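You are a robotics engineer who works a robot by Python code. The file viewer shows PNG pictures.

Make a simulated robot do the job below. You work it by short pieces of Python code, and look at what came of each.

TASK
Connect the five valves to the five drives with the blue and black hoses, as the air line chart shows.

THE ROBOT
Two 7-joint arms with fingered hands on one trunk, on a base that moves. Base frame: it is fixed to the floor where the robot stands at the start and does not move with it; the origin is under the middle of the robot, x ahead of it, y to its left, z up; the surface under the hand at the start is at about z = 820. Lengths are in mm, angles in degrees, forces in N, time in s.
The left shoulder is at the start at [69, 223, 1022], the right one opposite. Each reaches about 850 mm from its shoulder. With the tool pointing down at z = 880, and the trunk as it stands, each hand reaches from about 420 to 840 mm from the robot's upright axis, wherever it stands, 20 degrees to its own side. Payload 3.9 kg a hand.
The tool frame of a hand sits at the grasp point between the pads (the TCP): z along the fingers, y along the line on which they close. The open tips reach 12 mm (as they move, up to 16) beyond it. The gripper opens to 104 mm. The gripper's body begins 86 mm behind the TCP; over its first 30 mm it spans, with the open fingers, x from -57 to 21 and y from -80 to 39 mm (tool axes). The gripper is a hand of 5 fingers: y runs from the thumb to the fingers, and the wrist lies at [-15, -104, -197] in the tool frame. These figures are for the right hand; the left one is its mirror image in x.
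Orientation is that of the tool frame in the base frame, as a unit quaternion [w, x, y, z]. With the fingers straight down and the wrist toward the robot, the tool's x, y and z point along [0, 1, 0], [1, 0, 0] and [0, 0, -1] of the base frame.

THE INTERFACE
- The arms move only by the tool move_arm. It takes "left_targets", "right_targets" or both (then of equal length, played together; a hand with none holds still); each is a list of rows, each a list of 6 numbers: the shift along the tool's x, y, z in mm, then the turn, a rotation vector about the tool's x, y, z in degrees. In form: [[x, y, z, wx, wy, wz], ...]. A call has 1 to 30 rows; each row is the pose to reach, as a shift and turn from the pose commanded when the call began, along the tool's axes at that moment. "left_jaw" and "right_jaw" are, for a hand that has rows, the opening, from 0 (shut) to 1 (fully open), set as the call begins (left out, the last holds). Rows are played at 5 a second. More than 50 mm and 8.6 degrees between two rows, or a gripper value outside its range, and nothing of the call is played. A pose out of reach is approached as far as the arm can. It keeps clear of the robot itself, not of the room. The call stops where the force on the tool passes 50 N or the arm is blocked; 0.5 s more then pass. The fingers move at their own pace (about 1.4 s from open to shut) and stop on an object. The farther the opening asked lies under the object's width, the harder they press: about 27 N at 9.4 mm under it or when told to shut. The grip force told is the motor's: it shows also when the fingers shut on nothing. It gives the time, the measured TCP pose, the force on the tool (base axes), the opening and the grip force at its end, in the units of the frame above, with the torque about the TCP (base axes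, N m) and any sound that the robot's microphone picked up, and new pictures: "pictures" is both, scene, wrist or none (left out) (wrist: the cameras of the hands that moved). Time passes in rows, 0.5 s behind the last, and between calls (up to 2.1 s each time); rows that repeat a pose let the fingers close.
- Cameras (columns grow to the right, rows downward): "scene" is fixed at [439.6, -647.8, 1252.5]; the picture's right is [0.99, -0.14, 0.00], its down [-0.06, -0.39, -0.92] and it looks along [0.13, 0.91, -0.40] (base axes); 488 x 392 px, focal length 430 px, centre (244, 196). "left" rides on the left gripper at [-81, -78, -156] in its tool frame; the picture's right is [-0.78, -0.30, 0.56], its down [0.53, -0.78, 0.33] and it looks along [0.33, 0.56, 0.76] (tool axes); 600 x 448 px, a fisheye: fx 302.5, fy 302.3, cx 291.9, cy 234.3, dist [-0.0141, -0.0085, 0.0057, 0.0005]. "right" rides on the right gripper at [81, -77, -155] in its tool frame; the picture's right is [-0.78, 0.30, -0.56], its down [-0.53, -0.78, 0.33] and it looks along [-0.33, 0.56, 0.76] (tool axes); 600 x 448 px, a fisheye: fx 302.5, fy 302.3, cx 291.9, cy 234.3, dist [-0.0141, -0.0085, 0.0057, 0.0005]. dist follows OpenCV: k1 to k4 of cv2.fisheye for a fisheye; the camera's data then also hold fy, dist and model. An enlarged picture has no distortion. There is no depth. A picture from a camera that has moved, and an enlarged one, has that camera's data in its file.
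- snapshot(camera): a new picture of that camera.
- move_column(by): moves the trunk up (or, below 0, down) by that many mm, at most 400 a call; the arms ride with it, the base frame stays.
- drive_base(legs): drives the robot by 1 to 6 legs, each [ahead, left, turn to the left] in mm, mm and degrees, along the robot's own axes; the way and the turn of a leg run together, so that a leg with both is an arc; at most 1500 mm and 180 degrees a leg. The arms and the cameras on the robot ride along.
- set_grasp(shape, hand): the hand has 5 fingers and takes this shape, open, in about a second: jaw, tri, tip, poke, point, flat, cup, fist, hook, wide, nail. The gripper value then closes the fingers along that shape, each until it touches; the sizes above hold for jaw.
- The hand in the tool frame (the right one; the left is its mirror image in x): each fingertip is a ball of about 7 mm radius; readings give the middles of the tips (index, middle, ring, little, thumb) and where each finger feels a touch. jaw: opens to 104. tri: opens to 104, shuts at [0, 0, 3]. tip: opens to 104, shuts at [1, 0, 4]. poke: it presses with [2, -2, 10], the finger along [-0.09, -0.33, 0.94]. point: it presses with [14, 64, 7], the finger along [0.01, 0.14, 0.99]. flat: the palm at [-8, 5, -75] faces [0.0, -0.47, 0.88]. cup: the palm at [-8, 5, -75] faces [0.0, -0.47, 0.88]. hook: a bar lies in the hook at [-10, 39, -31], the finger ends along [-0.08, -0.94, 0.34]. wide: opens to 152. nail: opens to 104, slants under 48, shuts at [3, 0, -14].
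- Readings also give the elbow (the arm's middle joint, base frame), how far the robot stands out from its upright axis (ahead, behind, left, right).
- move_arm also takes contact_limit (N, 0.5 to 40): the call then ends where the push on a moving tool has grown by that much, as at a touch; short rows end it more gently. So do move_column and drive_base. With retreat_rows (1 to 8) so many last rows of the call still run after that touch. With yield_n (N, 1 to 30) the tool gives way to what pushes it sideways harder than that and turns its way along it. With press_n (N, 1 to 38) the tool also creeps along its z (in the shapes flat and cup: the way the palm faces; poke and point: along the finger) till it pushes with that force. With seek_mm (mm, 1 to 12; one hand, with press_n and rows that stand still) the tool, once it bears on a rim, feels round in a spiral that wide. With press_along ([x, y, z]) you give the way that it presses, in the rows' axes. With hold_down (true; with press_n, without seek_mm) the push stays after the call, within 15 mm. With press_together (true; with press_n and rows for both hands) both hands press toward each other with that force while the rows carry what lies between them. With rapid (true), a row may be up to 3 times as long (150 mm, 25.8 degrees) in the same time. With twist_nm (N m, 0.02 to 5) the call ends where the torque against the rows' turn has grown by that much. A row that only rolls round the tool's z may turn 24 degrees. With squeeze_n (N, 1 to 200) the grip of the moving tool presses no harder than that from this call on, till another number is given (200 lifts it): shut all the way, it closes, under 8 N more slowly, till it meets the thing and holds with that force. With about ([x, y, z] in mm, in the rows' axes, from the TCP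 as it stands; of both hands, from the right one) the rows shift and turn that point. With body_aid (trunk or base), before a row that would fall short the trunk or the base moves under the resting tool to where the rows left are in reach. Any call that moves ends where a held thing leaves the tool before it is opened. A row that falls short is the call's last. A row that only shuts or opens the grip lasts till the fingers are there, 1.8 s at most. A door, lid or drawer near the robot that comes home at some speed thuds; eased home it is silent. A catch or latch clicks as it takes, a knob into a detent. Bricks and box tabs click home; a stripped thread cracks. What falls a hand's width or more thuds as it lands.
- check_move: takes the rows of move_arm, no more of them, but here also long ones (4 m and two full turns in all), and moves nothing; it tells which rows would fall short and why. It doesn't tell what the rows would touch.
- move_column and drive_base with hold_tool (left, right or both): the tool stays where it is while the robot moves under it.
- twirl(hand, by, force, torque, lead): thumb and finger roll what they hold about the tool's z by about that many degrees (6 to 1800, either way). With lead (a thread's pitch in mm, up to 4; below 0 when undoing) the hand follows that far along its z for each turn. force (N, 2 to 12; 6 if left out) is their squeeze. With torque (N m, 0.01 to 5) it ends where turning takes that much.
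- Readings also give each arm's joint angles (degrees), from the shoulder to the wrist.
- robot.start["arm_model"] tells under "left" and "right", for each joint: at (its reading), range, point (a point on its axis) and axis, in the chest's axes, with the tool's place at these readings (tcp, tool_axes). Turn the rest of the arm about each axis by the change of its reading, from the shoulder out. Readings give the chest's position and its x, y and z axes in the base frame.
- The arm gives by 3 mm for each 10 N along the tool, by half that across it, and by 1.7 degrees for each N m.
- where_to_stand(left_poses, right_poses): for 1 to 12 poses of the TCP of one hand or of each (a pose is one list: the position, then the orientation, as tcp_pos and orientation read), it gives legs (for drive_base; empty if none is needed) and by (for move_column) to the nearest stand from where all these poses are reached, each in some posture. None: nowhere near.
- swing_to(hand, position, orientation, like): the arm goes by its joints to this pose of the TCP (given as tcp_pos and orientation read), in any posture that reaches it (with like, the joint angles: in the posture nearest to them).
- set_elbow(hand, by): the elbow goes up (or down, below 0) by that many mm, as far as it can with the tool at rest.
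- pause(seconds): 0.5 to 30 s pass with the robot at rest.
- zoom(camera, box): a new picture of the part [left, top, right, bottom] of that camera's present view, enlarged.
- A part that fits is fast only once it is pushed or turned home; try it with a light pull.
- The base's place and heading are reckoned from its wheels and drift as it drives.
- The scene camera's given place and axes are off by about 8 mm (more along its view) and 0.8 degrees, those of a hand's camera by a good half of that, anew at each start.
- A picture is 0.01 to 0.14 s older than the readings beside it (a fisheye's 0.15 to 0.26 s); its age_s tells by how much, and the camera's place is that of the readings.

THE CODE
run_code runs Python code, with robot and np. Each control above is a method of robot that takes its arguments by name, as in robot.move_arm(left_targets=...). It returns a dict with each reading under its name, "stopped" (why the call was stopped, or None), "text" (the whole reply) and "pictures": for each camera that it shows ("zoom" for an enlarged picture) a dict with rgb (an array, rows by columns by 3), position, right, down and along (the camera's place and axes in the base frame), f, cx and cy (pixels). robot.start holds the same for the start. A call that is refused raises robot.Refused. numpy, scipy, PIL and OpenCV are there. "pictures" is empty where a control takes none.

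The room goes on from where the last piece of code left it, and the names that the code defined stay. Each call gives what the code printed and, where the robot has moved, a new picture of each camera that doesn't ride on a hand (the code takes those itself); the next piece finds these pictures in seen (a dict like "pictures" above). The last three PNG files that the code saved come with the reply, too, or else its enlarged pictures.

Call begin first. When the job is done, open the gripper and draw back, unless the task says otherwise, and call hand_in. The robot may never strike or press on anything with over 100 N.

Request:
begin()

```text
The code runs in /workdir/runs/start0.
time: 0.0
left_tcp_pos: [413.6, 407.8, 1090.4]
left_orientation: [0.0, 0.707, 0.708, -0.001]
left_force: [-0.1, 1.1, -0.1]
left_ft_torque: [0.02, -0.01, -0.01]
left_opening: 103.7
left_grip_force: 0.1
left_shape: jaw
left_fingertips: [[-6.3, 58.4, 2.8], [10.5, 59.6, 4.1], [27.4, 59.6, 0.0], [42.7, 56.6, -19.2], [-0.1, -58.4, 2.1]]
left_joint angles: [21.0, 109.0, 28.2, 106.6, 105.7, -84.3, 24.9]
left_elbow: [68.3, 532.6, 1136.8]
right_tcp_pos: [436.9, -21.4, 1140.6]
right_orientation: [0.0, 0.708, 0.707, -0.001]
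right_force: [-0.2, -0.2, -0.6]
right_ft_torque: [-0.03, 0.0, 0.02]
right_opening: 103.6
right_grip_force: 0.0
right_shape: jaw
right_fingertips: [[6.1, 58.6, 2.6], [-11.4, 58.6, 3.7], [-28.2, 58.9, 0.1], [-42.9, 56.9, -19.1], [-0.1, -58.6, 1.6]]
right_joint angles: [148.0, 21.5, -84.6, 96.4, -80.5, 97.6, -104.0]
right_elbow: [283.8, -323.2, 1246.6]
trunk travel left (down, up): [-150.0, 241.0]
robot x, y, heading: [0.6, -1.4, 0.2]
stands out: [512.0, 432.0, 605.0, 385.0]
chest position: [30.0, 2.8, 1028.8]
chest axes: [[0.9784, -0.0003, -0.2068], [0.0, 1.0, -0.0017], [0.2068, 0.0016, 0.9784]]
at 0 s; pictures: scene
```

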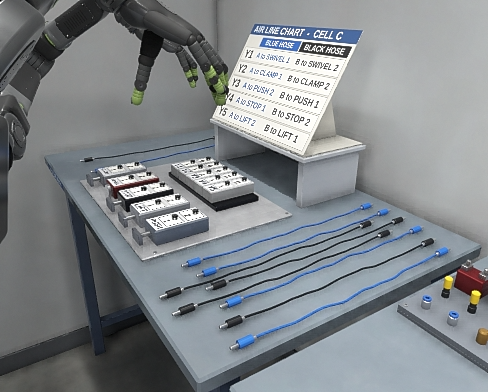

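```python
from PIL import Image
import json
print({k:(v if k not in('pictures',) else None) for k,v in robot.start.items() if k!='text'})
def save(p,name):
    Image.fromarray(p['rgb']).save(name)
r=robot.zoom(camera='scene',box=[200,10,380,170]); save(r['pictures']['zoom'],'z1.png')
print({k:v for k,v in r['pictures']['zoom'].items() if k!='rgb'}, r['pictures']['zoom']['rgb'].shape)
r=robot.zoom(camera='scene',box=[70,130,300,270]); save(r['pictures']['zoom'],'z2.png')
r=robot.snapshot(camera='right'); save(r['pictures']['right'],'z3.png')
print({k:v for k,v in r['pictures']['right'].items() if k!='rgb'})
```

```text
{'stopped': None, 'time': 0.0, 'left_tcp_pos': [413.6, 407.8, 1090.4], 'left_orientation': [0.0, 0.707, 0.708, -0.001], 'left_force': [-0.1, 1.1, -0.1], 'left_ft_torque': [0.02, -0.01, -0.01], 'left_opening': 103.7, 'left_grip_force': 0.1, 'left_shape': 'jaw', 'left_fingertips': [[-6.3, 58.4, 2.8], [10.5, 59.6, 4.1], [27.4, 59.6, 0.0], [42.7, 56.6, -19.2], [-0.1, -58.4, 2.1]], 'left_joint angles': [21.0, 109.0, 28.2, 106.6, 105.7, -84.3, 24.9], 'left_elbow': [68.3, 532.6, 1136.8], 'right_tcp_pos': [436.9, -21.4, 1140.6], 'right_orientation': [0.0, 0.708, 0.707, -0.001], 'right_force': [-0.2, -0.2, -0.6], 'right_ft_torque': [-0.03, 0.0, 0.02], 'right_opening': 103.6, 'right_grip_force': 0.0, 'right_shape': 'jaw', 'right_fingertips': [[6.1, 58.6, 2.6], [-11.4, 58.6, 3.7], [-28.2, 58.9, 0.1], [-42.9, 56.9, -19.1], [-0.1, -58.6, 1.6]], 'right_joint angles': [148.0, 21.5, -84.6, 96.4, -80.5, 97.6, -104.0], 'right_elbow': [283.8, -323.2, 1246.6], 'trunk travel left (down, up)': [-150.0, 241.0], 'robot x, y, heading': [0.6, -1.4, 0.2], 'stands out': [512.0, 432.0, 605.0, 385.0], 'chest position': [30.0, 2.8, 1028.8], 'chest axes': [[0.9784, -0.0003, -0.2068], [0.0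, 1.0, -0.0017], [0.2068, 0.0016, 0.9784]], 'pictures': None, 'arm_model': {'left': {'at': [20.97, 108.97, 28.24, 106.55, 105.69, -84.32, 24.86], 'range': [[-66.0, 170.0], [-23.0, 147.0], [-147.0, 147.0], [2.0, 144.0], [-164.0, 164.0], [-115.0, 115.0], [-172.0, 172.0]], 'point': [[38.8, 151.8, 0.7], [38.8, 221.3, 0.8], [27.3, 314.2, 30.8], [13.7, 527.9, 115.4], [79.8, 504.7, 185.1], [217.1, 418.8, 311.8], [258.6, 418.9, 275.7]], 'axis': [[0.0003, -1.0, -0.0016], [0.9334, -0.0003, 0.3588], [0.117, -0.9451, -0.305], [0.7405, 0.2877, -0.6074], [-0.6677, 0.4176, -0.6162], [-0.2738, -0.9076, -0.3184], [-0.7549, -0.0023, 0.6558]], 'slides': [False, False, False, False, False, False, False], 'tcp': [360.4, 404.3, 140.6], 'tool_axes': [[-0.0021, 1.0, 0.0012], [0.9781, 0.0018, 0.2082], [0.2082, 0.0016, -0.9781]]}, 'right': {'at': [148.02, 21.5, -84.59, 96.41, -80.48, 97.65, -104.02], 'range': [[-66.0, 170.0], [-23.0, 147.0], [-147.0, 147.0], [2.0, 144.0], [-164.0, 164.0], [-115.0, 115.0], [-172.0, 172.0]], 'point': [[38.9, -155.2, 0.2], [38.9, -224.8, 0.1], [87.3, -260.9, 77.6], [202.4, -326.7, 265.8], [217.9, -238.9, 308.5], [229.6, -41.3, 364.2], [271.1, -41.2, 328.0]], 'axis': [[0.0003, -1.0, -0.0016], [0.8488, 0.0012, -0.5288], [0.4921, -0.3677, 0.7891], [-0.8632, -0.0888, 0.4969], [0.057, 0.961, 0.2707], [-0.6375, 0.2437, -0.7309], [0.7539, 0.0019, -0.6569]], 'slides': [False, False, False, False, False, False, False], 'tcp': [372.6, -25.9, 192.8], 'tool_axes': [[-0.0004, 1.0, 0.0024], [0.9784, -0.0001, 0.2068], [0.2068, 0.0024, -0.9784]]}}}
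{'position': array([ 439.6, -647.8, 1252.5]), 'right': array([ 0.9896, -0.144 ,  0.    ]), 'down': array([-0.057 , -0.3915, -0.9184]), 'along': array([ 0.1322,  0.9088, -0.3956]), 'f': 1053.9, 'cx': 131.3, 'cy': 455.7, 'age_s': 0.124} (392, 488, 3)
{'position': array([ 358.7,   59.7, 1294.9]), 'right': array([ 0.2952, -0.7746,  0.5592]), 'down': array([-0.7775, -0.535 , -0.3306]), 'along': array([ 0.5553, -0.3371, -0.7603]), 'f': 302.5, 'cx': 291.9, 'cy': 234.3, 'fy': 302.3, 'dist': array([-0.0141, -0.0085,  0.0057,  0.0005]), 'model': 'fisheye', 'age_s': 0.183}
at 0 s; pictures: z1.png, z2.png, z3.png
```

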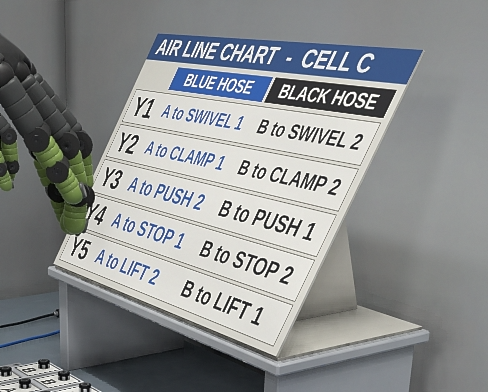

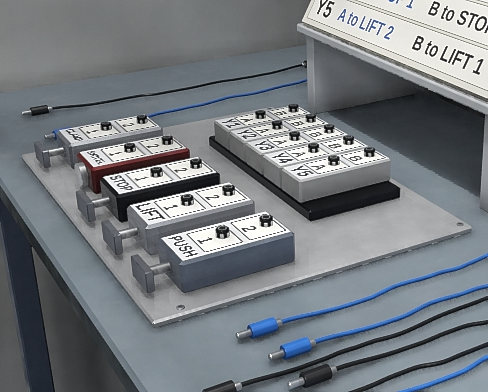

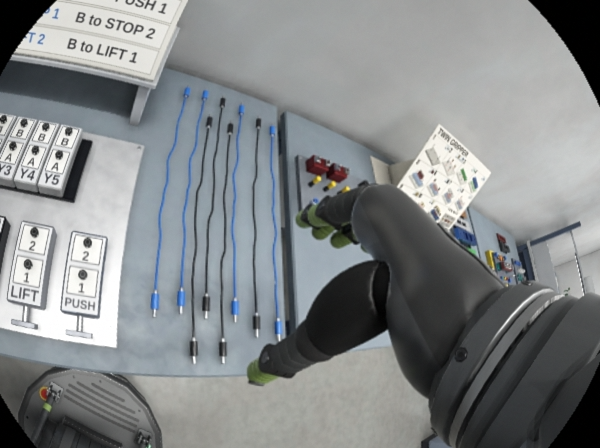

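```python
r=robot.snapshot(camera='left'); save(r['pictures']['left'],'z1.png'); L0=r['pictures']['left']
print({k:v for k,v in r['pictures']['left'].items() if k!='rgb'})
r=robot.zoom(camera='scene',box=[150,240,290,360]); save(r['pictures']['zoom'],'z2.png')
r=robot.zoom(camera='right',box=[0,200,160,340]); save(r['pictures']['zoom'],'z3.png')
print({k:v for k,v in r['pictures']['zoom'].items() if k!='rgb'},r['pictures']['zoom']['rgb'].shape)
```

```text
{'position': array([ 336.2,  327.8, 1247.4]), 'right': array([-0.2956, -0.7783, -0.554 ]), 'down': array([-0.777 ,  0.5331, -0.3346]), 'along': array([ 0.5558,  0.3315, -0.7624]), 'f': 302.5, 'cx': 291.9, 'cy': 234.3, 'fy': 302.3, 'dist': array([-0.0141, -0.0085,  0.0057,  0.0005]), 'model': 'fisheye', 'age_s': 0.231}
{'position': array([ 358.7,   59.7, 1294.9]), 'right': array([ 0.2952, -0.7746,  0.5592]), 'down': array([-0.7775, -0.535 , -0.3306]), 'along': array([ 0.5553, -0.3371, -0.7603]), 'f': 522.6, 'cx': 845.4, 'cy': 192.9, 'age_s': 0.183} (600, 600, 3)
at 0 s; pictures: z1.png, z2.png, z3.png
```

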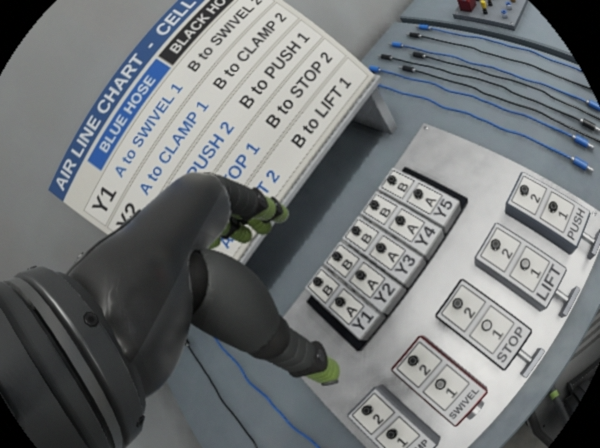

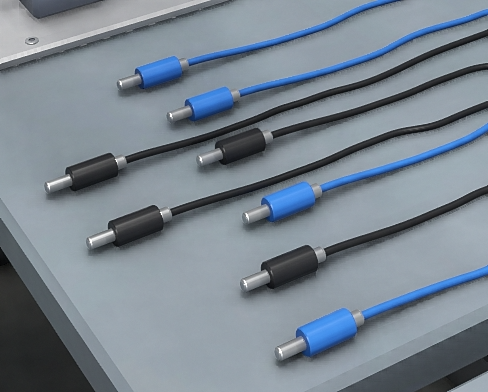

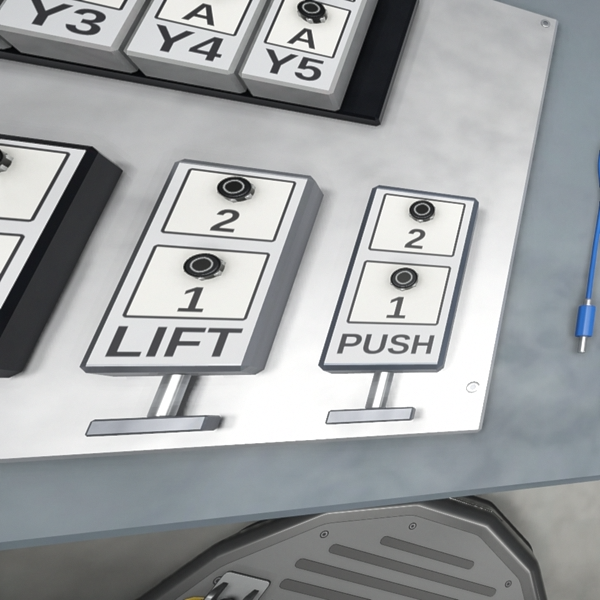

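```python
import time, cv2
from scipy.spatial.transform import Rotation as Rot
np.set_printoptions(precision=2,suppress=True,linewidth=160)
def ray(p,u,v):
    if p.get('model')=='fisheye':
        K=np.array([[p['f'],0,p['cx']],[0,p['fy'],p['cy']],[0,0,1.]])
        x=(u-p['cx'])/p['f']; y=(v-p['cy'])/p['fy']; td=np.hypot(x,y); t=td; k=p['dist']
        for i in range(10):
            t=td/(1+k[0]*t**2+k[1]*t**4+k[2]*t**6+k[3]*t**8)
        c=np.array([x/td*np.sin(t),y/td*np.sin(t),np.cos(t)]) if td>1e-9 else np.array([0,0,1.])
    else:
        c=np.array([(u-p['cx'])/p['f'],(v-p['cy'])/p['f'],1.])
    d=c[0]*p['right']+c[1]*p['down']+c[2]*p['along']
    return np.array(p['position'],float),d/np.linalg.norm(d)
def proj(p,X):
    X=np.asarray(X,float)-p['position']
    c=np.stack([X@p['right'],X@p['down'],X@p['along']],-1)
    if p.get('model')=='fisheye':
        r=np.hypot(c[...,0],c[...,1])+1e-12; t=np.arctan2(r,c[...,2]); k=p['dist']
        td=t*(1+k[0]*t**2+k[1]*t**4+k[2]*t**6+k[3]*t**8)
        return np.stack([p['cx']+p['f']*td*c[...,0]/r,p['cy']+p['fy']*td*c[...,1]/r],-1)
    return np.stack([p['cx']+p['f']*c[...,0]/c[...,2],p['cy']+p['f']*c[...,1]/c[...,2]],-1)
def onz(p,u,v,z):
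    o,d=ray(p,u,v); return o+d*(z-o[2])/d[2]
def tri(rays):
    A=np.zeros((3,3));b=np.zeros(3)
    for o,d in rays:
        M=np.eye(3)-np.outer(d,d);A+=M;b+=M@o
    X=np.linalg.solve(A,b)
    return X,[np.linalg.norm(np.cross(X-o,d)) for o,d in rays]
S0=robot.start['pictures']['scene']
R0=robot.snapshot(camera='right')['pictures']['right']
for n,uv in dict(plateNR=(142,260),plateFR=(291,214),plateNL=(80,181),tabNR=(197,386),tabNL=(45,157),tabFR=(481,244),hose1=(193,263),hose1f=(365,207),hose8=(244,343),hose8f=(442,252),shelf=(303,206),shelf2=(355,191),l1=(88,159)).items():
    print(n,onz(S0,*uv,822))
for sh in ['tip','tri','nail']:
    r=robot.set_grasp(shape=sh,hand='right'); print(sh,r['right_opening'],r['right_fingertips'])
    r=robot.move_arm(right_targets=[[0]*6]*6,right_jaw=0.3); print(r['right_opening'],r['right_fingertips'])
    r=robot.move_arm(right_targets=[[0]*6]*4,right_jaw=0.13,pictures='both'); print(r['right_opening'],r['right_fingertips'])
    z=robot.zoom(camera='scene',box=[100,0,260,130])['pictures']['zoom']['rgb']
    a=r['pictures']['right']['rgb']
    Image.fromarray(np.hstack([a[:392],z])).save(sh+'.png')
print(r['text'])
```

```text
plateNR [349.89  67.8  822.  ]
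plateFR [675.6  221.76 822.  ]
plateNL [151.79 509.44 822.  ]
tabNR [ 439.01 -243.95  822.  ]
tabNL [ -2.   745.52 822.  ]
tabFR [1019.58   31.38  822.  ]
hose1 [444.4   43.47 822.  ]
hose1f [859.83 233.87 822.  ]
hose8 [ 508.   -177.49  822.  ]
hose8f [924.5   13.69 822.  ]
shelf [714.86 260.75 822.  ]
shelf2 [873.76 332.13 822.  ]
l1 [138.09 704.69 822.  ]
tip 102.9 [[1.0, 57.5, 2.8], [-9.1, -3.3, -43.4], [-24.8, -7.1, -52.3], [-36.8, -7.9, -55.2], [-0.1, -58.6, 1.6]]
31.7 [[-0.1, 22.0, 4.3], [-9.4, -4.6, -46.8], [-25.1, -7.1, -55.0], [-35.8, -7.6, -62.4], [0.8, -23.6, 3.1]]
14.9 [[-0.2, 13.3, 3.4], [-9.4, -4.6, -46.8], [-25.2, -7.0, -56.7], [-35.8, -7.6, -62.4], [0.1, -14.0, 2.4]]
tri 100.2 [[7.5, 56.1, 3.9], [-8.8, 53.2, 5.6], [-25.2, -7.0, -56.7], [-35.8, -7.6, -62.4], [0.2, -59.1, 1.2]]
30.0 [[8.8, 22.9, 4.2], [-8.9, 22.4, 4.6], [-24.4, -6.5, -55.3], [-35.8, -7.6, -62.4], [0.8, -23.7, 3.2]]
11.4 [[7.6, 14.5, 4.5], [-9.0, 14.5, 4.1], [-25.2, -7.3, -55.8], [-36.8, -8.3, -61.8], [0.0, -15.1, 3.0]]
nail 99.5 [[1.6, 54.6, 4.1], [-8.5, -5.0, -43.0], [-25.2, -7.3, -55.8], [-36.8, -8.3, -61.8], [0.1, -59.1, 1.4]]
31.2 [[2.1, 22.6, -14.0], [-9.0, -3.6, -47.3], [-24.8, -6.7, -54.9], [-36.2, -8.7, -61.7], [1.1, -22.9, -15.1]]
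13.0 [[2.2, 14.3, -13.1], [-9.0, -3.6, -47.3], [-24.8, -6.7, -54.9], [-36.2, -8.7, -61.7], [2.2, -15.0, -14.9]]
time: 16.8
left_tcp_pos: [413.4, 407.5, 1090.3]
left_orientation: [0.001, 0.707, 0.708, -0.001]
left_force: [-0.1, 0.0, -0.4]
left_mean force: [-0.1, 0.14, -0.04]
left_ft_torque: [-0.01, 0.0, 0.01]
left_opening: 103.7
left_grip_force: 0.1
left_shape: jaw
left_fingertips: [[-6.3, 58.4, 2.8], [10.5, 59.6, 4.1], [27.4, 59.6, 0.0], [42.7, 56.6, -19.2], [-0.1, -58.4, 2.1]]
left_joint angles: [21.0, 109.0, 28.2, 106.6, 105.8, -84.3, 24.9]
left_elbow: [68.3, 532.6, 1136.8]
right_tcp_pos: [435.9, -22.8, 1141.5]
right_orientation: [0.0, 0.708, 0.707, -0.001]
right_force: [-0.4, 0.1, -0.1]
right_mean force: [0.12, -0.02, -0.02]
right_ft_torque: [0.01, -0.01, -0.01]
right_opening: 13.0
right_grip_force: 0.1
right_shape: nail
right_fingertips: [[2.2, 14.3, -13.1], [-9.0, -3.6, -47.3], [-24.8, -6.7, -54.9], [-36.2, -8.7, -61.7], [2.2, -15.0, -14.9]]
right_joint angles: [148.1, 21.6, -84.5, 96.5, -80.3, 97.9, -104.1]
right_elbow: [281.8, -327.6, 1247.3]
right joints allow a turn about the tool's z of: [80.0, -70.0]
trunk travel left (down, up): [-150.0, 241.0]
robot x, y, heading: [0.6, -1.4, 0.2]
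stands out: [493.0, 432.0, 605.0, 386.0]
chest position: [30.0, 2.8, 1028.8]
chest axes: [[0.9784, -0.0003, -0.2067], [0.0, 1.0, -0.0017], [0.2067, 0.0016, 0.9784]]
at 17 s; pictures: scene, tip.png, tri.png, nail.png
```

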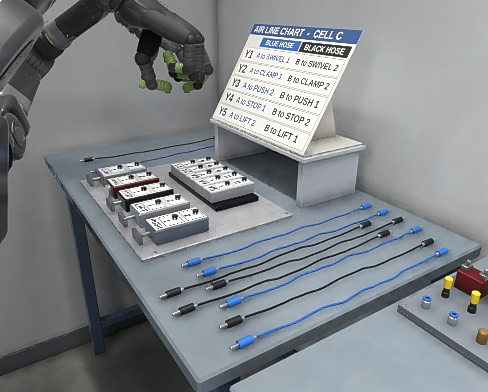

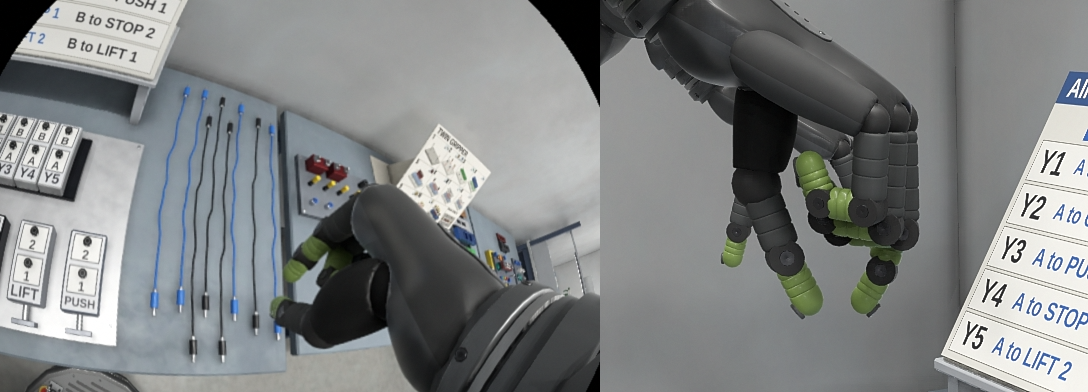

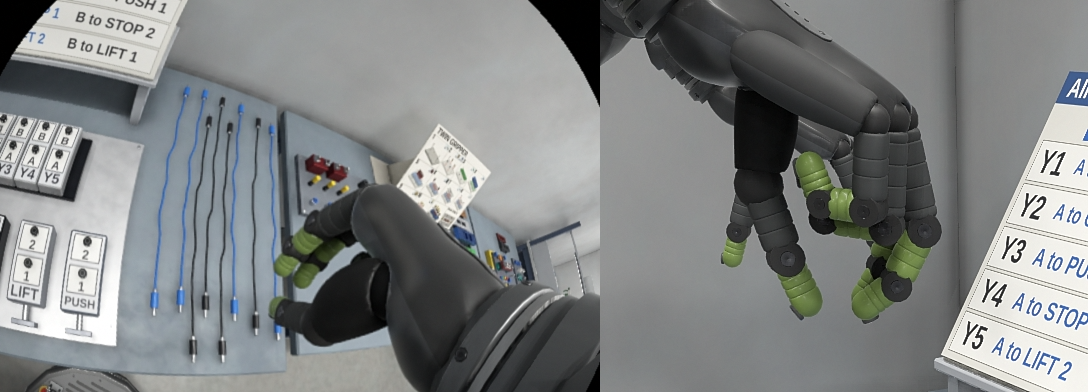

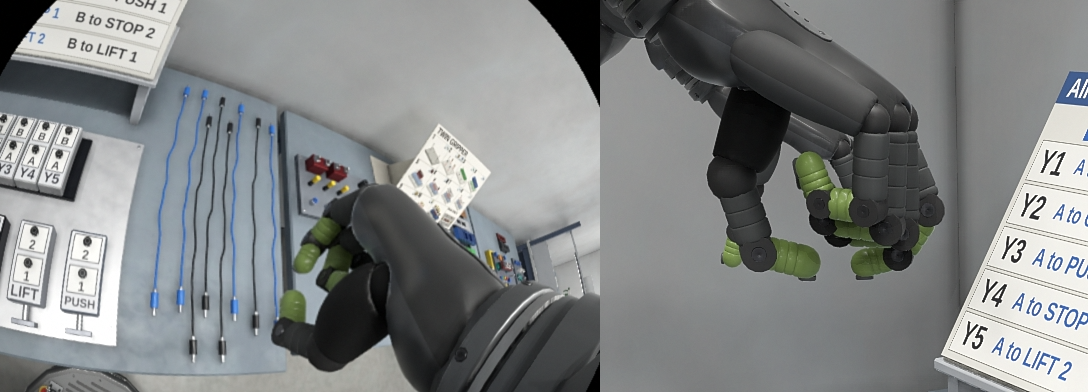

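```python
r=robot.set_grasp(shape='tip',hand='right')
z=robot.zoom(camera='scene',box=[70,140,280,250])['pictures']['zoom']; ZS=z
Image.fromarray(cv2.resize(z['rgb'],None,fx=2,fy=2,interpolation=cv2.INTER_CUBIC)).save('z1.png')
z=robot.zoom(camera='left',box=[290,150,600,448])['pictures']['zoom']; ZL=z
Image.fromarray(cv2.resize(z['rgb'],None,fx=2,fy=2,interpolation=cv2.INTER_CUBIC)).save('z2.png')
z=robot.zoom(camera='left',box=[380,230,520,360])['pictures']['zoom']
save(z,'z3.png')
```

```text
at 18 s; pictures: scene, z1.png, z2.png, z3.png
```

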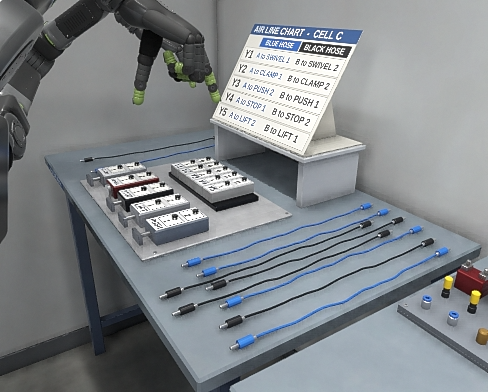

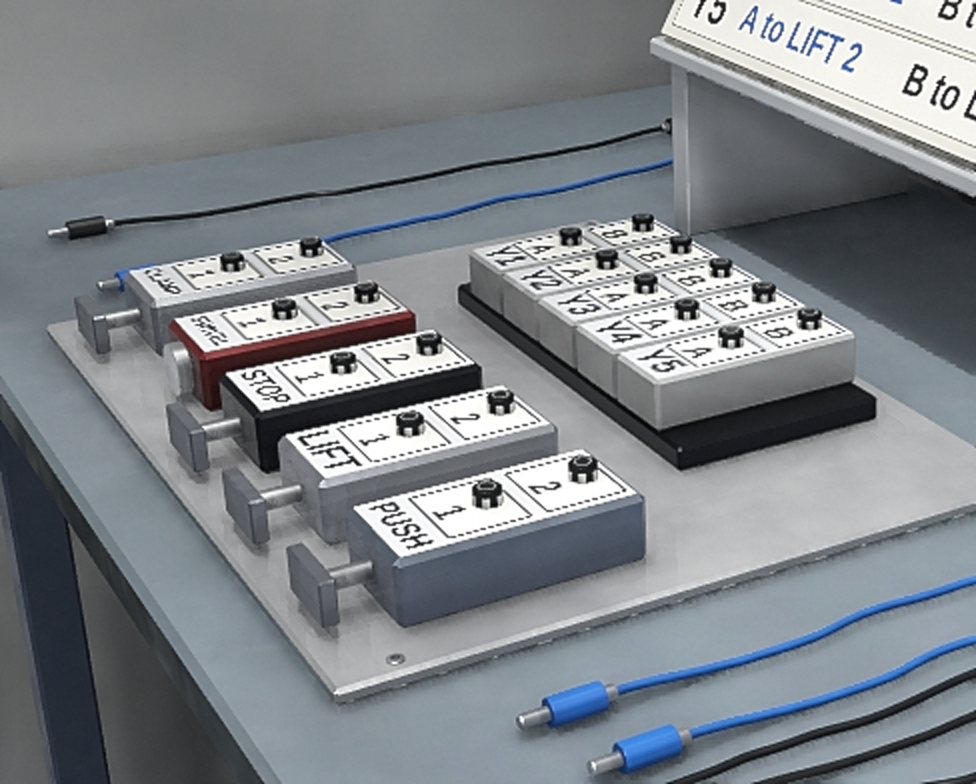

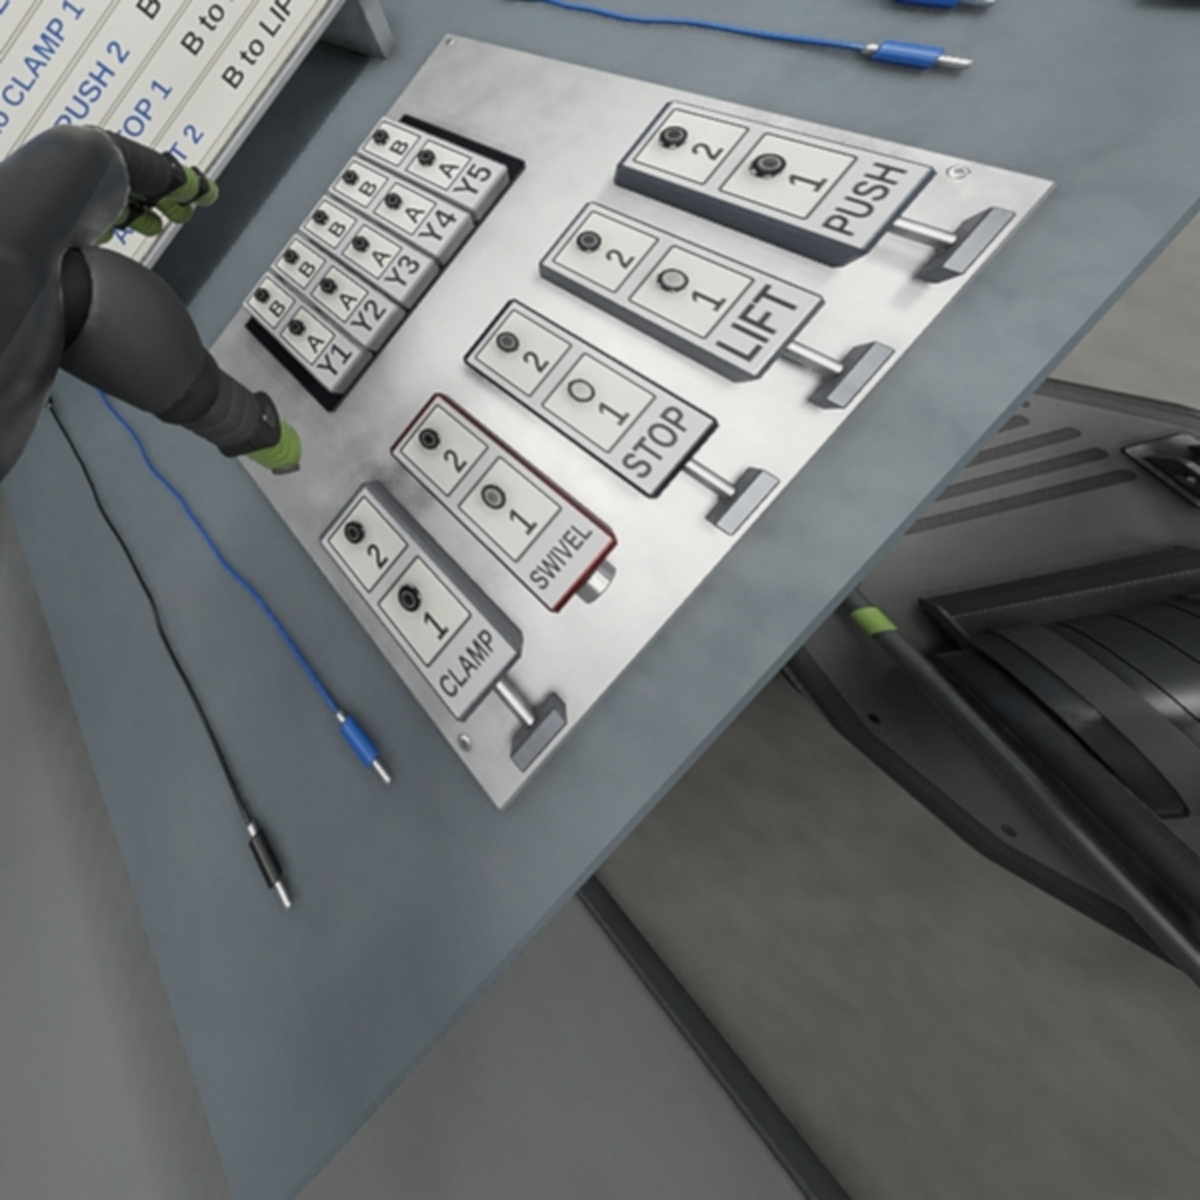

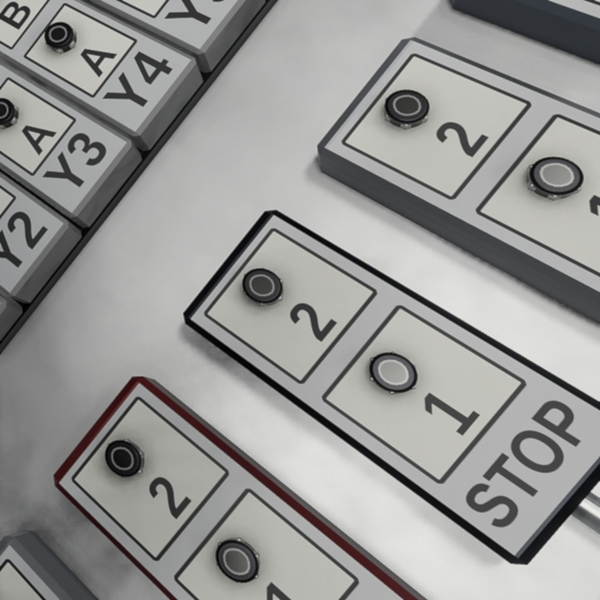

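```python
pxS=dict(CLAMP1=(232,256),CLAMP2=(310,240),SWIVEL1=(283,303),SWIVEL2=(366,286),STOP1=(343,356),STOP2=(428,337),LIFT1=(409,417),LIFT2=(500,395),PUSH1=(487,486),PUSH2=(582,461),
 Y1A=(570,231),Y1B=(642,217),Y2A=(606,253),Y2B=(680,239),Y3A=(645,277),Y3B=(720,262),Y4A=(686,303),Y4B=(764,286),Y5A=(731,330),Y5B=(809,312))
pxL=dict(CLAMP1=(408,597),CLAMP2=(353,531),SWIVEL1=(492,496),SWIVEL2=(429,438),STOP1=(581,390),STOP2=(507,341),LIFT1=(674,280),LIFT2=(589,240),PUSH1=(768,163),PUSH2=(673,136),
 Y1A=(296,327),Y1B=(261,296),Y2A=(328,285),Y2B=(290,256),Y3A=(360,243),Y3B=(320,217),Y4A=(393,200),Y4B=(350,177),Y5A=(426,157),Y5B=(380,137))
P0={}
for k in pxS:
    X,e=tri([ray(ZS,pxS[k][0]/2-.25,pxS[k][1]/2-.25),ray(ZL,pxL[k][0]/2-.25,pxL[k][1]/2-.25)]);P0[k]=X;print(k,X,np.round(e,1))
d=P0['CLAMP1']-P0['PUSH1'];ang=np.degrees(np.arctan2(-d[0],d[1]));print(ang)
U=np.array([np.cos(np.radians(ang)),np.sin(np.radians(ang)),0]);V=np.array([-U[1],U[0],0]);W=np.array([0,0,1.])
for k in P0: print(k,round(P0[k]@U),round(P0[k]@V))
for n,a,b in [('blue1 tip',(519,720),(970,64)),('blackL tip',(50,234),(288,906)),('blueL tip',(98,286),(388,780)),('plate NR',(336,697),(1053,183)),('plate NL',(48,325),(501,808))]:
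    X,e=tri([ray(ZS,a[0]/2-.25,a[1]/2-.25),ray(ZL,b[0]/2-.25,b[1]/2-.25)]);print(n,X,X@U,X@V,e)
```

```text
CLAMP1 [273.44 459.85 877.62] [3.1 3.1]
CLAMP2 [315.39 477.67 879.46] [3.1 3.1]
SWIVEL1 [308.58 382.07 876.46] [2.9 2.9]
SWIVEL2 [350.73 400.   877.66] [2.5 2.5]
STOP1 [344.42 303.26 875.67] [2.2 2.2]
STOP2 [386.09 322.23 876.42] [2.5 2.5]
LIFT1 [379.51 224.57 874.62] [2. 2.]
LIFT2 [421.81 243.7  875.33] [2.1 2.1]
PUSH1 [415.87 146.19 874.07] [2.2 2.2]
PUSH2 [457.34 165.87 874.21] [1.8 1.8]
Y1A [462.68 454.8  885.96] [1.9 1.9]
Y1B [504.76 474.44 885.85] [1.2 1.2]
Y2A [481.2  413.72 885.87] [1.9 1.9]
Y2B [523.93 433.47 885.37] [1.6 1.6]
Y3A [499.95 373.46 885.04] [1.7 1.7]
Y3B [542.34 392.78 884.66] [1.3 1.3]
Y4A [518.54 332.57 884.29] [1.7 1.7]
Y4B [561.46 352.19 884.07] [1. 1.]
Y5A [537.44 292.26 883.47] [1.3 1.3]
Y5B [579.98 312.03 883.34] [1. 1.]
24.422526100382584
CLAMP1 439 306
CLAMP2 485 305
SWIVEL1 439 220
SWIVEL2 485 219
STOP1 439 134
STOP2 485 134
LIFT1 438 48
LIFT2 485 47
PUSH1 439 -39
PUSH2 485 -38
Y1A 609 223
Y1B 656 223
Y2A 609 178
Y2B 656 178
Y3A 610 133
Y3B 656 133
Y4A 610 88
Y4B 657 89
Y5A 610 44
Y5B 657 44
blue1 tip [425.5   24.19 831.04] 397.4313332146127 -153.90762311377284 [np.float64(1.9095229889047576), np.float64(1.9095229889047158)]
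blackL tip [133.46 639.4  836.83] 385.88480891534283 527.0083946306974 [np.float64(2.9443569510562035), np.float64(2.944356951056164)]
blueL tip [181.45 537.99 835.42] 387.65477213563133 414.82612630990224 [np.float64(3.5878252739107634), np.float64(3.5878252739107523)]
plate NR [354.02  54.62 828.85] 344.9296111040333 -96.64428162125164 [np.float64(2.2228222593510414), np.float64(2.2228222593512297)]
plate NL [164.85 472.83 836.04] 345.5941535617798 362.3613051674699 [np.float64(3.3078274084591355), np.float64(3.307827408459168)]
at 18 s; pictures: none, as the robot has not moved
```

```python
from scipy.optimize import least_squares
AM=robot.start['arm_model']
def q2R(q): return Rot.from_quat([q[1],q[2],q[3],q[0]]).as_matrix()
def R2q(R):
    q=Rot.from_matrix(R).as_quat(); return [float(q[3]),float(q[0]),float(q[1]),float(q[2])]
def rv(v): return Rot.from_rotvec(np.radians(v)).as_matrix()
def fk(h,q):
    m=AM[h];R=np.eye(3);t=np.zeros(3);pts=[]
    for i in range(7):
        a=np.array(m['axis'][i]);p=np.array(m['point'][i])
        pts.append(R@p+t)
        Ri=cv2.Rodrigues(a/np.linalg.norm(a)*np.radians(q[i]-m['at'][i]))[0]
        t=R@(p-Ri@p)+t;R=R@Ri
    return R@np.array(m['tcp'])+t,R@np.array(m['tool_axes']).T,pts
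def ik(h,p,R,cp,cR,q0,w=0.02):
    pc=cR.T@(p-cp);Rc=cR.T@R;rg=np.array(AM[h]['range']);lo=rg[:,0]+3;hi=rg[:,1]-3
    def f(q):
        a,b,_=fk(h,q)
        return np.r_[a-pc,200*cv2.Rodrigues(b@Rc.T)[0].ravel(),w*(q-q0)]
    s=least_squares(f,np.clip(q0,lo+.1,hi-.1),bounds=(lo,hi),max_nfev=60)
    pts=[cR@x+cp for x in fk(h,s.x)[2]]
    return s.x,np.linalg.norm(s.fun[:6]),pts
def T(u,v,z): return u*U+v*V+z*W
def uvz(X): X=np.asarray(X);return np.stack([X@U,X@V,X[...,2]],-1)
def hd(deg): return np.cos(np.radians(deg))*U+np.sin(np.radians(deg))*V
def ori(xdeg,tilt):
    # tool x heading xdeg (table frame), tilt>0: +x side is lower (hand leans toward +x)
    x=hd(xdeg);z=-W;y=np.cross(z,x);R=np.stack([x,y,z],1)
    return R@rv([0,-tilt,0])
last=robot.pause(seconds=0.5)
print(ori(90,40).T@W)
cp=np.array(last['chest position']);cR=np.array(last['chest axes']).T
print(cR@fk('right',last['right_joint angles'])[0]+cp,last['right_tcp_pos'])
def stand(u,v,dz=0,h=0):
    Rz=rv([0,0,ang+h]);return T(u,v,0)+Rz@cp+[0,0,dz],Rz@cR
rng=np.random.default_rng(0)
def sols(h,p,R,st,n=14):
    rg=np.array(AM[h]['range']);out=[]
    for i in range(n):
        q0=rg.mean(1)+(rng.random(7)-.5)*(rg[:,1]-rg[:,0])*.7
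        q,e,pts=ik(h,p,R,st[0],st[1],q0,w=0.003)
        if e<2: out.append((q,pts[3]))
    return out
st=stand(30,60)
for n,p,R in [('insY2B',T(656,178,895),ori(90,-40)),('insY5A',T(610,44,895),ori(90,-40)),('insSTOP1',T(439,134,885),ori(45,-40)),('insPUSH1',T(439,-38,885),ori(45,-40)),('pickfar',T(860,-150,829),ori(180,50)),('picknear',T(420,-150,829),ori(0,50)),('picknear+',T(420,-150,829),ori(180,-40)),('pickright',T(520,-300,829),ori(90,50))]:
    s=sols('right',p,R,st);print(n,len(s))
    for q,e in s[:4]: print('   ',np.round(q),np.round(uvz(e)))
```

```text
[-0.64  0.   -0.77]
[ 433.1   -24.03 1140.82] [435.9, -22.7, 1141.5]
insY2B 11
    [107.  16. -95.  84.  63. -43.  96.] [ 418. -232. 1049.]
    [  79.    7.  -53.   84. -138.   68. -107.] [ 403. -188.  903.]
    [ 101.   16.  -86.   84. -120.   49.  -88.] [ 419. -232. 1017.]
    [  84.   11.  -61.   84. -133.   64. -102.] [ 410. -206.  929.]
insY5A 11
    [  81.   35.  -59.  106. -123.   63. -102.] [ 360. -338.  930.]
    [ 62.  19. -31. 106.  45. -82.  62.] [ 350. -259.  835.]
    [ 61.  18. -29. 106.  44. -84.  61.] [ 349. -252.  830.]
    [111.  40. -99. 106.  65. -40.  94.] [ 358. -358. 1060.]
insSTOP1 2
    [ 114.    0.  -96.  126. -125.  111.    0.] [ 419. -145. 1089.]
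    [ 113.    1.  -96.  126. -125.  112.   -1.] [ 420. -145. 1084.]
insPUSH1 0
pickfar 10
    [  90.   11.  -20.   16.   72.  -58. -127.] [ 418. -218.  971.]
    [ 99.   7. 135.   5. 102.  57.  40.] [ 420. -215.  989.]
    [ 93.  15. -55.  16. -73.  53.  53.] [ 417. -229.  980.]
    [ 91.  14. -44.  16. -84.  55.  53.] [ 417. -226.  977.]
picknear 2
    [ 126.   15. -138.   88.  -51.  112.  -56.] [ 396. -232. 1140.]
    [ 126.   15. -138.   88.  -51.  112.  -56.] [ 396. -232. 1140.]
picknear+ 11
    [126. -20. 136.  91.  60. 108.  52.] [ 390.  -63. 1134.]
    [ 78.  52. -64.  91. -52.  99. 146.] [ 299. -409.  942.]
    [ 92.  54. -86.  91. 137. -91. -41.] [ 303. -417.  989.]
    [ 94.  54. -87.  91. -43.  91. 139.] [ 303. -417.  992.]
pickright 10
    [  73.   56.  -68.  126.   17. -112.   31.] [ 274. -425.  933.]
    [ 34. -16.   9. 126. 134.  85. 127.] [237. -74. 737.]
    [  35.   15.  -10.  126.  -28. -106.  -26.] [ 239. -246.  737.]
    [ 33.  -5.   2. 126. 139.  93. 136.] [ 236. -137.  724.]
at 18 s; pictures: scene
```

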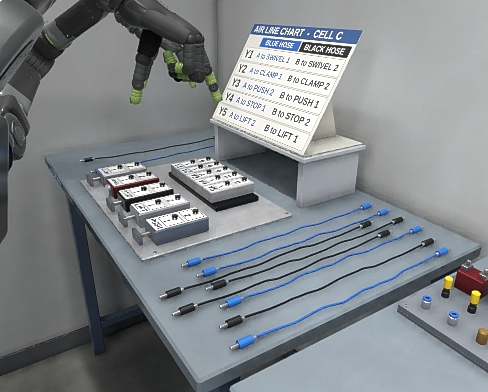

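```python
r=robot.move_column(by=120); print(r['stopped'],r['chest position'],r['chest axes'],r['right_tcp_pos'],r['left_tcp_pos'],r['stands out'])
r=robot.drive_base(legs=[[0,0,24.2]]); print(r['text'])
r=robot.snapshot(camera='left'); save(r['pictures']['left'],'z1.png')
r=robot.snapshot(camera='right'); save(r['pictures']['right'],'z2.png')
```

```text
None [-13.1, 1.3, 1154.4] [[0.9984, -0.0001, -0.056], [0.0, 1.0, -0.0017], [0.056, 0.0017, 0.9984]] [435.9, -23.0, 1260.3] [413.7, 408.0, 1209.7] [502.0, 384.0, 589.0, 380.0]
time: 24.2
left_tcp_pos: [208.9, 540.9, 1210.1]
left_orientation: [0.001, 0.542, 0.841, -0.002]
left_force: [0.6, -0.2, 0.1]
left_ft_torque: [0.02, -0.02, -0.04]
left_opening: 103.7
left_grip_force: 0.1
left_shape: jaw
left_fingertips: [[-6.3, 58.4, 2.8], [10.5, 59.6, 4.1], [27.4, 59.6, 0.0], [42.7, 56.6, -19.2], [-0.1, -58.4, 2.1]]
left_joint angles: [5.9, 116.9, 23.4, 101.6, 109.7, -72.9, 22.0]
left_elbow: [-176.1, 481.1, 1307.7]
right_tcp_pos: [407.4, 157.3, 1260.5]
right_orientation: [0.0, 0.542, 0.84, -0.002]
right_force: [-0.2, -0.2, -0.2]
right_ft_torque: [0.04, -0.02, 0.03]
right_opening: 97.6
right_grip_force: 0.0
right_shape: tip
right_fingertips: [[-0.2, 58.6, 1.6], [-9.0, -3.6, -47.3], [-24.8, -6.7, -54.9], [-36.2, -8.7, -61.7], [-0.3, -59.0, 1.0]]
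right_joint angles: [128.3, 19.4, -76.4, 91.4, -91.4, 103.1, -108.4]
right_elbow: [387.6, -168.4, 1337.2]
trunk travel left (down, up): [-269.0, 122.0]
robot x, y, heading: [-0.1, 1.8, 24.3]
stands out: [502.0, 384.0, 589.0, 381.0]
chest position: [-12.7, -4.9, 1154.5]
chest axes: [[0.9102, 0.4105, -0.0556], [-0.4112, 0.9116, -0.0014], [0.0502, 0.0241, 0.9985]]
at 25 s; pictures: scene, z1.png, z2.png
```

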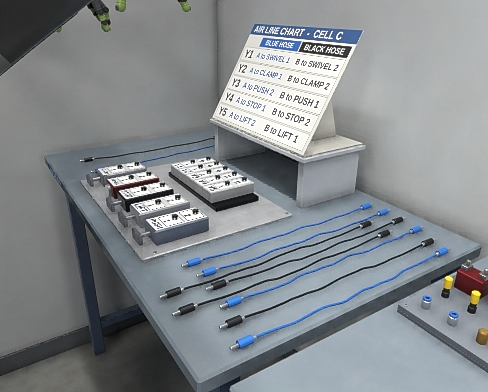

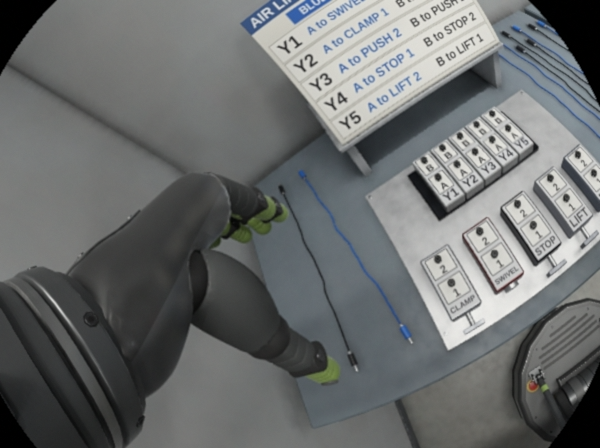

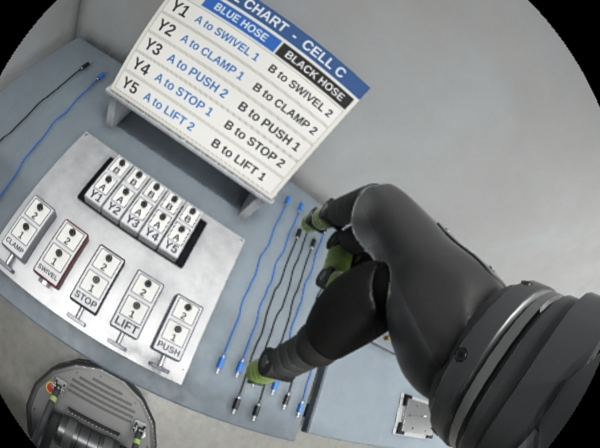

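```python
def unit(v): v=np.asarray(v,float);return v/np.linalg.norm(v,axis=-1,keepdims=True)
def rotv(a,th): return Rot.from_rotvec(np.multiply.outer(th,a)).as_matrix()
def pk1(a,p,q):
    p=p-(p@a)[...,None]*a;q=q-(q@a)[...,None]*a
    return np.arctan2(np.cross(p,q)@a,(p*q).sum(-1))
def dec(a1,a2,a3,Rm,sg):
    q=Rm@a3;p=a3;c=a1@a2
    al=(c*(a2@p)-q@a1)/(c*c-1);be=(c*(q@a1)-a2@p)/(c*c-1);n=np.cross(a1,a2)
    g=sg*np.sqrt(np.clip((1-al**2-be**2-2*al*be*c)/(n@n),0,None))
    z=al[:,None]*a1+be[:,None]*a2+g[:,None]*n
    t2=pk1(a2,np.broadcast_to(p,z.shape),z);t1=pk1(a1,z,q)
    Rr=np.transpose(rotv(a1,t1)@rotv(a2,t2),(0,2,1))@Rm
    e=unit(np.cross(a3,[.3,.5,.7]));t3=pk1(a3,np.broadcast_to(e,z.shape),Rr@e)
    return np.stack([t1,t2,t3],1)
def aik(h,p,R,st,n=72):
    m=AM[h];A=unit(m['axis']);Pt=np.array(m['point']);cp_,cR_=st
    pc=cR_.T@(p-cp_);Rc=cR_.T@R;R0=Rot.from_matrix(np.array(m['tool_axes']).T).as_matrix();s=Pt[1];e=Pt[3];w0=Pt[5]
    w=pc+Rc@R0.T@(w0-np.array(m['tcp']));D=np.linalg.norm(w-s)
    ths=np.radians(np.arange(15,144.01,.25)-m['at'][3]);ww=rotv(A[3],ths)@(w0-e)+e-s;ds=np.linalg.norm(ww,axis=1)
    i=np.argmin(abs(ds-D))
    if abs(ds[i]-D)>1.5: return np.zeros((0,7)),np.zeros((0,3))
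    t4=ths[i];a=unit(ww[i]);b=unit(w-s);ax=np.cross(a,b);Ra=rotv(unit(ax),np.arctan2(np.linalg.norm(ax),a@b))
    Rs=rotv(b,np.linspace(0,2*np.pi,n,endpoint=False))@Ra
    Rw=np.transpose(Rs@rotv(A[3],t4),(0,2,1))@(Rc@R0.T)
    el=(Rs@(e-s)+s)@cR_.T+cp_
    Q=[];E=[]
    d1=[dec(A[0],A[1],A[2],Rs,g) for g in(1,-1)];d2=[dec(A[4],A[5],A[6],Rw,g) for g in(1,-1)]
    for x in d1:
        for y in d2:
            Q.append(np.degrees(np.c_[x,np.full(n,t4),y])+m['at']);E.append(el)
    Q=(np.vstack(Q)+180)%360-180;E=np.vstack(E);rg=np.array(m['range'])
    ok=((Q>rg[:,0])&(Q<rg[:,1])).all(1)
    return Q[ok],E[ok]
def margin(h,Q):
    rg=np.array(AM[h]['range']);return np.minimum(Q-rg[:,0],rg[:,1]-Q).min(1)
def upd(r):
    global last,ST
    last=r;ST=(np.array(r['chest position']),Rot.from_matrix(np.array(r['chest axes']).T).as_matrix());return r
upd(robot.pause(seconds=.5))
def best(h,p,R,st,zmin=980):
    Q,E=aik(h,p,R,st)
    k=E[:,2]>zmin
    if not k.any(): return -1
    return margin(h,Q[k]).max()
def sh(du,dv): return (ST[0]+T(du,dv,0),ST[1])
for du,dv in [(0,0),(80,0),(80,100),(80,-100)]:
    st=sh(du,dv);print('stand',du,dv,list(range(-60,241,30)))
    for n,p,t in [('Y2B',T(656,178,895),-40),('Y5A',T(610,44,895),-40),('CL1',T(439,306,885),-40),('STOP1',T(439,134,885),-40),('PUSH1',T(439,-38,885),-40),('far1',T(860,-150,829),50),('far8',T(830,-375,829),50),('near1',T(420,-150,829),50),('mid',T(600,-300,829),50)]:
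        print('  %6s'%n,' '.join('%3d'%best('right',p,ori(x,t),st) for x in range(-60,241,30)))
```

```text
stand 0 0 [-60, -30, 0, 30, 60, 90, 120, 150, 180, 210, 240]
     Y2B  -1  -1  -1  -1  11  17  -1  -1  -1  -1  -1
     Y5A  -1  -1   6  23  39  45  38  -1  -1  -1  -1
     CL1  -1  -1  -1  -1  -1  10  14  -1  -1  -1  -1
   STOP1  -1  -1  -1   8  23  35  44  35  12  -1  -1
   PUSH1   2   8  14  20  15  21  38  48  35   8  -1
    far1  -1  -1  -1  -1  -1  -1  -1  -1  -1  -1  -1
    far8  -1  -1  -1  -1  -1  -1  -1  -1  -1  -1  -1
   near1  10   2   1   7  11  12  14  12  16  31  51
     mid  -1  -1  -1  -1  23  31  48  48  63  47  -1
stand 80 0 [-60, -30, 0, 30, 60, 90, 120, 150, 180, 210, 240]
     Y2B  -1  -1  -1   1  18  27  23  -1  -1  -1  -1
     Y5A  -1  -1   9  23  38  44  50  34  -1  -1  -1
     CL1  -1  -1  -1  -1  -1   9  16  11  -1  -1  -1
   STOP1  -1  -1  -1   2  15  22  31  41  26   3  -1
   PUSH1   6   8  10  11   2   6  21  40  37  27  14
    far1  -1  -1  -1  -1  -1  -1  -1  33  -1  -1  -1
    far8  -1  -1  -1  -1  -1  -1  41  38  -1  -1  -1
   near1  21  12   8  10  11  10   5   1   4  17  34
     mid  -1  -1  -1  11  16  22  31  31  44  60  24
stand 80 100 [-60, -30, 0, 30, 60, 90, 120, 150, 180, 210, 240]
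     Y2B  -1  -1   2  19  36  44  39  -1  -1  -1  -1
     Y5A  -1   9  20  23  30  39  60  39  -1  -1  -1
     CL1  -1  -1  -1  -1  11  27  34  29  13  -1  -1
   STOP1  -1  -1   3  10  10  11  23  43  39  24   6
   PUSH1  15  15  13  -1  -1   6  23  42  39  24  15
    far1  -1  -1  -1  -1  -1  -1  22  34  -1  -1  -1
    far8  -1  -1  -1  -1  -1  -1  26  -1  -1  -1  -1
   near1  15   9   8   9   9   5   2   0  10  26  43
     mid  -1  -1  -1  15  21  31  34  39  58  44  -1
stand 80 -100 [-60, -30, 0, 30, 60, 90, 120, 150, 180, 210, 240]
     Y2B  -1  -1  -1  -1  -1   8  -1  -1  -1  -1  -1
     Y5A  -1  -1  -1  10  26  36  35  16  -1  -1  -1
     CL1  -1  -1  -1  -1  -1  -1  -1  -1  -1  -1  -1
   STOP1  -1  -1  -1  -1   8  22  29  24   6  -1  -1
   PUSH1  -1  -1   0   8  14  13  25  45  38  20   0
    far1  -1  -1  -1  -1  -1  -1  -1  15  -1  -1  -1
    far8  -1  -1  -1  -1  -1  -1  43  49  -1  -1  -1
   near1  25  12   6   5   4   5   9   9   6  15  31
     mid  -1  -1  -1   7  15  19  31  28  37  56  39
at 27 s; pictures: scene
```

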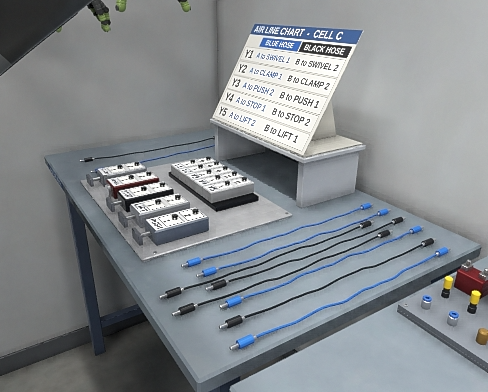

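```python
def pose(h,r=None):
    r=r or last
    return np.array(r[h+'_tcp_pos'],float),q2R(r[h+'_orientation'])
def mkrows(h,wps,step=40,dstep=7.5):
    p0,R0=pose(h);rows=[];pa,Ra=p0,R0
    for p,R in wps:
        R=Ra if R is None else R
        w=Rot.from_matrix(Ra.T@R).as_rotvec()
        n=max(1,int(np.ceil(max(np.linalg.norm(p-pa)/step,np.degrees(np.linalg.norm(w))/dstep))))
        for i in range(1,n+1):
            s=i/n;rows.append((pa+(p-pa)*s,Ra@Rot.from_rotvec(w*s).as_matrix()))
        pa,Ra=np.array(p,float),R
    return rows
def rel(h,rows):
    p0,R0=pose(h)
    return [[float(x) for x in np.r_[R0.T@(p-p0),np.degrees(Rot.from_matrix(R0.T@R).as_rotvec())]] for p,R in rows]
def status(h,r=None):
    r=r or last;p,R=pose(h,r)
    return '%s uvz=%s F=%s open=%s grip=%s q=%s elb=%s stop=%s'%(h,uvz(p).round(1),uvz(np.array(r.get(h+'_mean force',r[h+'_force']))).round(1),r[h+'_opening'],r[h+'_grip_force'],np.round(r[h+'_joint angles']),uvz(np.array(r[h+'_elbow'])).round(),r['stopped'])
def extra(r):
    out=[]
    for l in r['text'].split('\n'):
        k=l.split(':')[0]
        if any(k.endswith(s) for s in('_tcp_pos','_orientation','_force','_mean force','_ft_torque','_opening','_shape','_fingertips','_joint angles','_elbow')) or k in('time','trunk travel left (down, up)','robot x, y, heading','stands out','chest position','chest axes') or 'joints allow' in k: continue
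        out.append(l)
    return ' | '.join(out)
def path(h,wps,jaw=None,step=40,dstep=7.5,hold=0,quiet=False,**kw):
    rows=mkrows(h,wps,step,dstep);rows+=[rows[-1]]*hold
    while rows:
        ch=rows[:24];rr=rel(h,ch)
        k=len(rr)
        for i,x in enumerate(rr):
            if np.linalg.norm(x[3:])>120: k=max(i,1);break
        a={h+'_targets':rr[:k]};
        if jaw is not None: a[h+'_jaw']=float(jaw)
        r=upd(robot.move_arm(**a,**kw));rows=rows[k:]
        ex=extra(r)
        if ex and not quiet: print('   >>',ex)
        if r['stopped']: break
    return last
def go(h,p,R=None,**kw): return path(h,[(np.array(p,float),R)],**kw)
def chk(h,wps):
    rows=mkrows(h,wps,150,25)
    r=robot.check_move(**{h+'_targets':rel(h,rows)});return r['text']
def snap(c): return robot.snapshot(camera=c)['pictures'][c]
def zoomat(c,X,half,base=None):
    base=base or snap(c);u,v=proj(base,X);H,Wd=base['rgb'].shape[:2]
    hx=half;hy=half if c!='scene' else half*392/488
    u=np.clip(u,hx,Wd-hx);v=np.clip(v,hy,H-hy)
    z=robot.zoom(camera=c,box=[float(u-hx),float(v-hy),float(u+hx),float(v+hy)])['pictures']['zoom'];return z
def mont(ims,name,cols=2,size=None):
    ims=[i['rgb'] if isinstance(i,dict) else i for i in ims]
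    if size: ims=[cv2.resize(i,(int(i.shape[1]*size/i.shape[0]),size),interpolation=cv2.INTER_AREA if size<i.shape[0] else cv2.INTER_CUBIC) for i in ims]
    H=max(i.shape[0] for i in ims);Wd=max(i.shape[1] for i in ims);rws=(len(ims)+cols-1)//cols
    M=np.zeros((H*rws,Wd*min(cols,len(ims)),3),np.uint8)
    for k,i in enumerate(ims): M[(k//cols)*H:(k//cols)*H+i.shape[0],(k%cols)*Wd:(k%cols)*Wd+i.shape[1]]=i
    Image.fromarray(M).save(name)
go('right',T(540,20,1020),ori(90,0),jaw=0.3);print(status('right'))
b=snap('right')
z1=zoomat('right',P0['LIFT2'],50,b);z2=zoomat('right',P0['Y4A'],50,b)
z3=zoomat('scene',pose('right')[0]+[0,0,100],110)
z4=zoomat('left',pose('right')[0]+[0,0,100],110)
mont([b,z1,z3,z4],'z1.png')
```

```text
right uvz=[ 538.5   22.3 1019.6] F=[-0.2 -0.   0.3] open=28.3 grip=0.0 q=[ 107.   14.  -96.   90. -113.   79. -100.] elb=[ 339. -282. 1229.] stop=None
at 31 s; pictures: scene, z1.png
```

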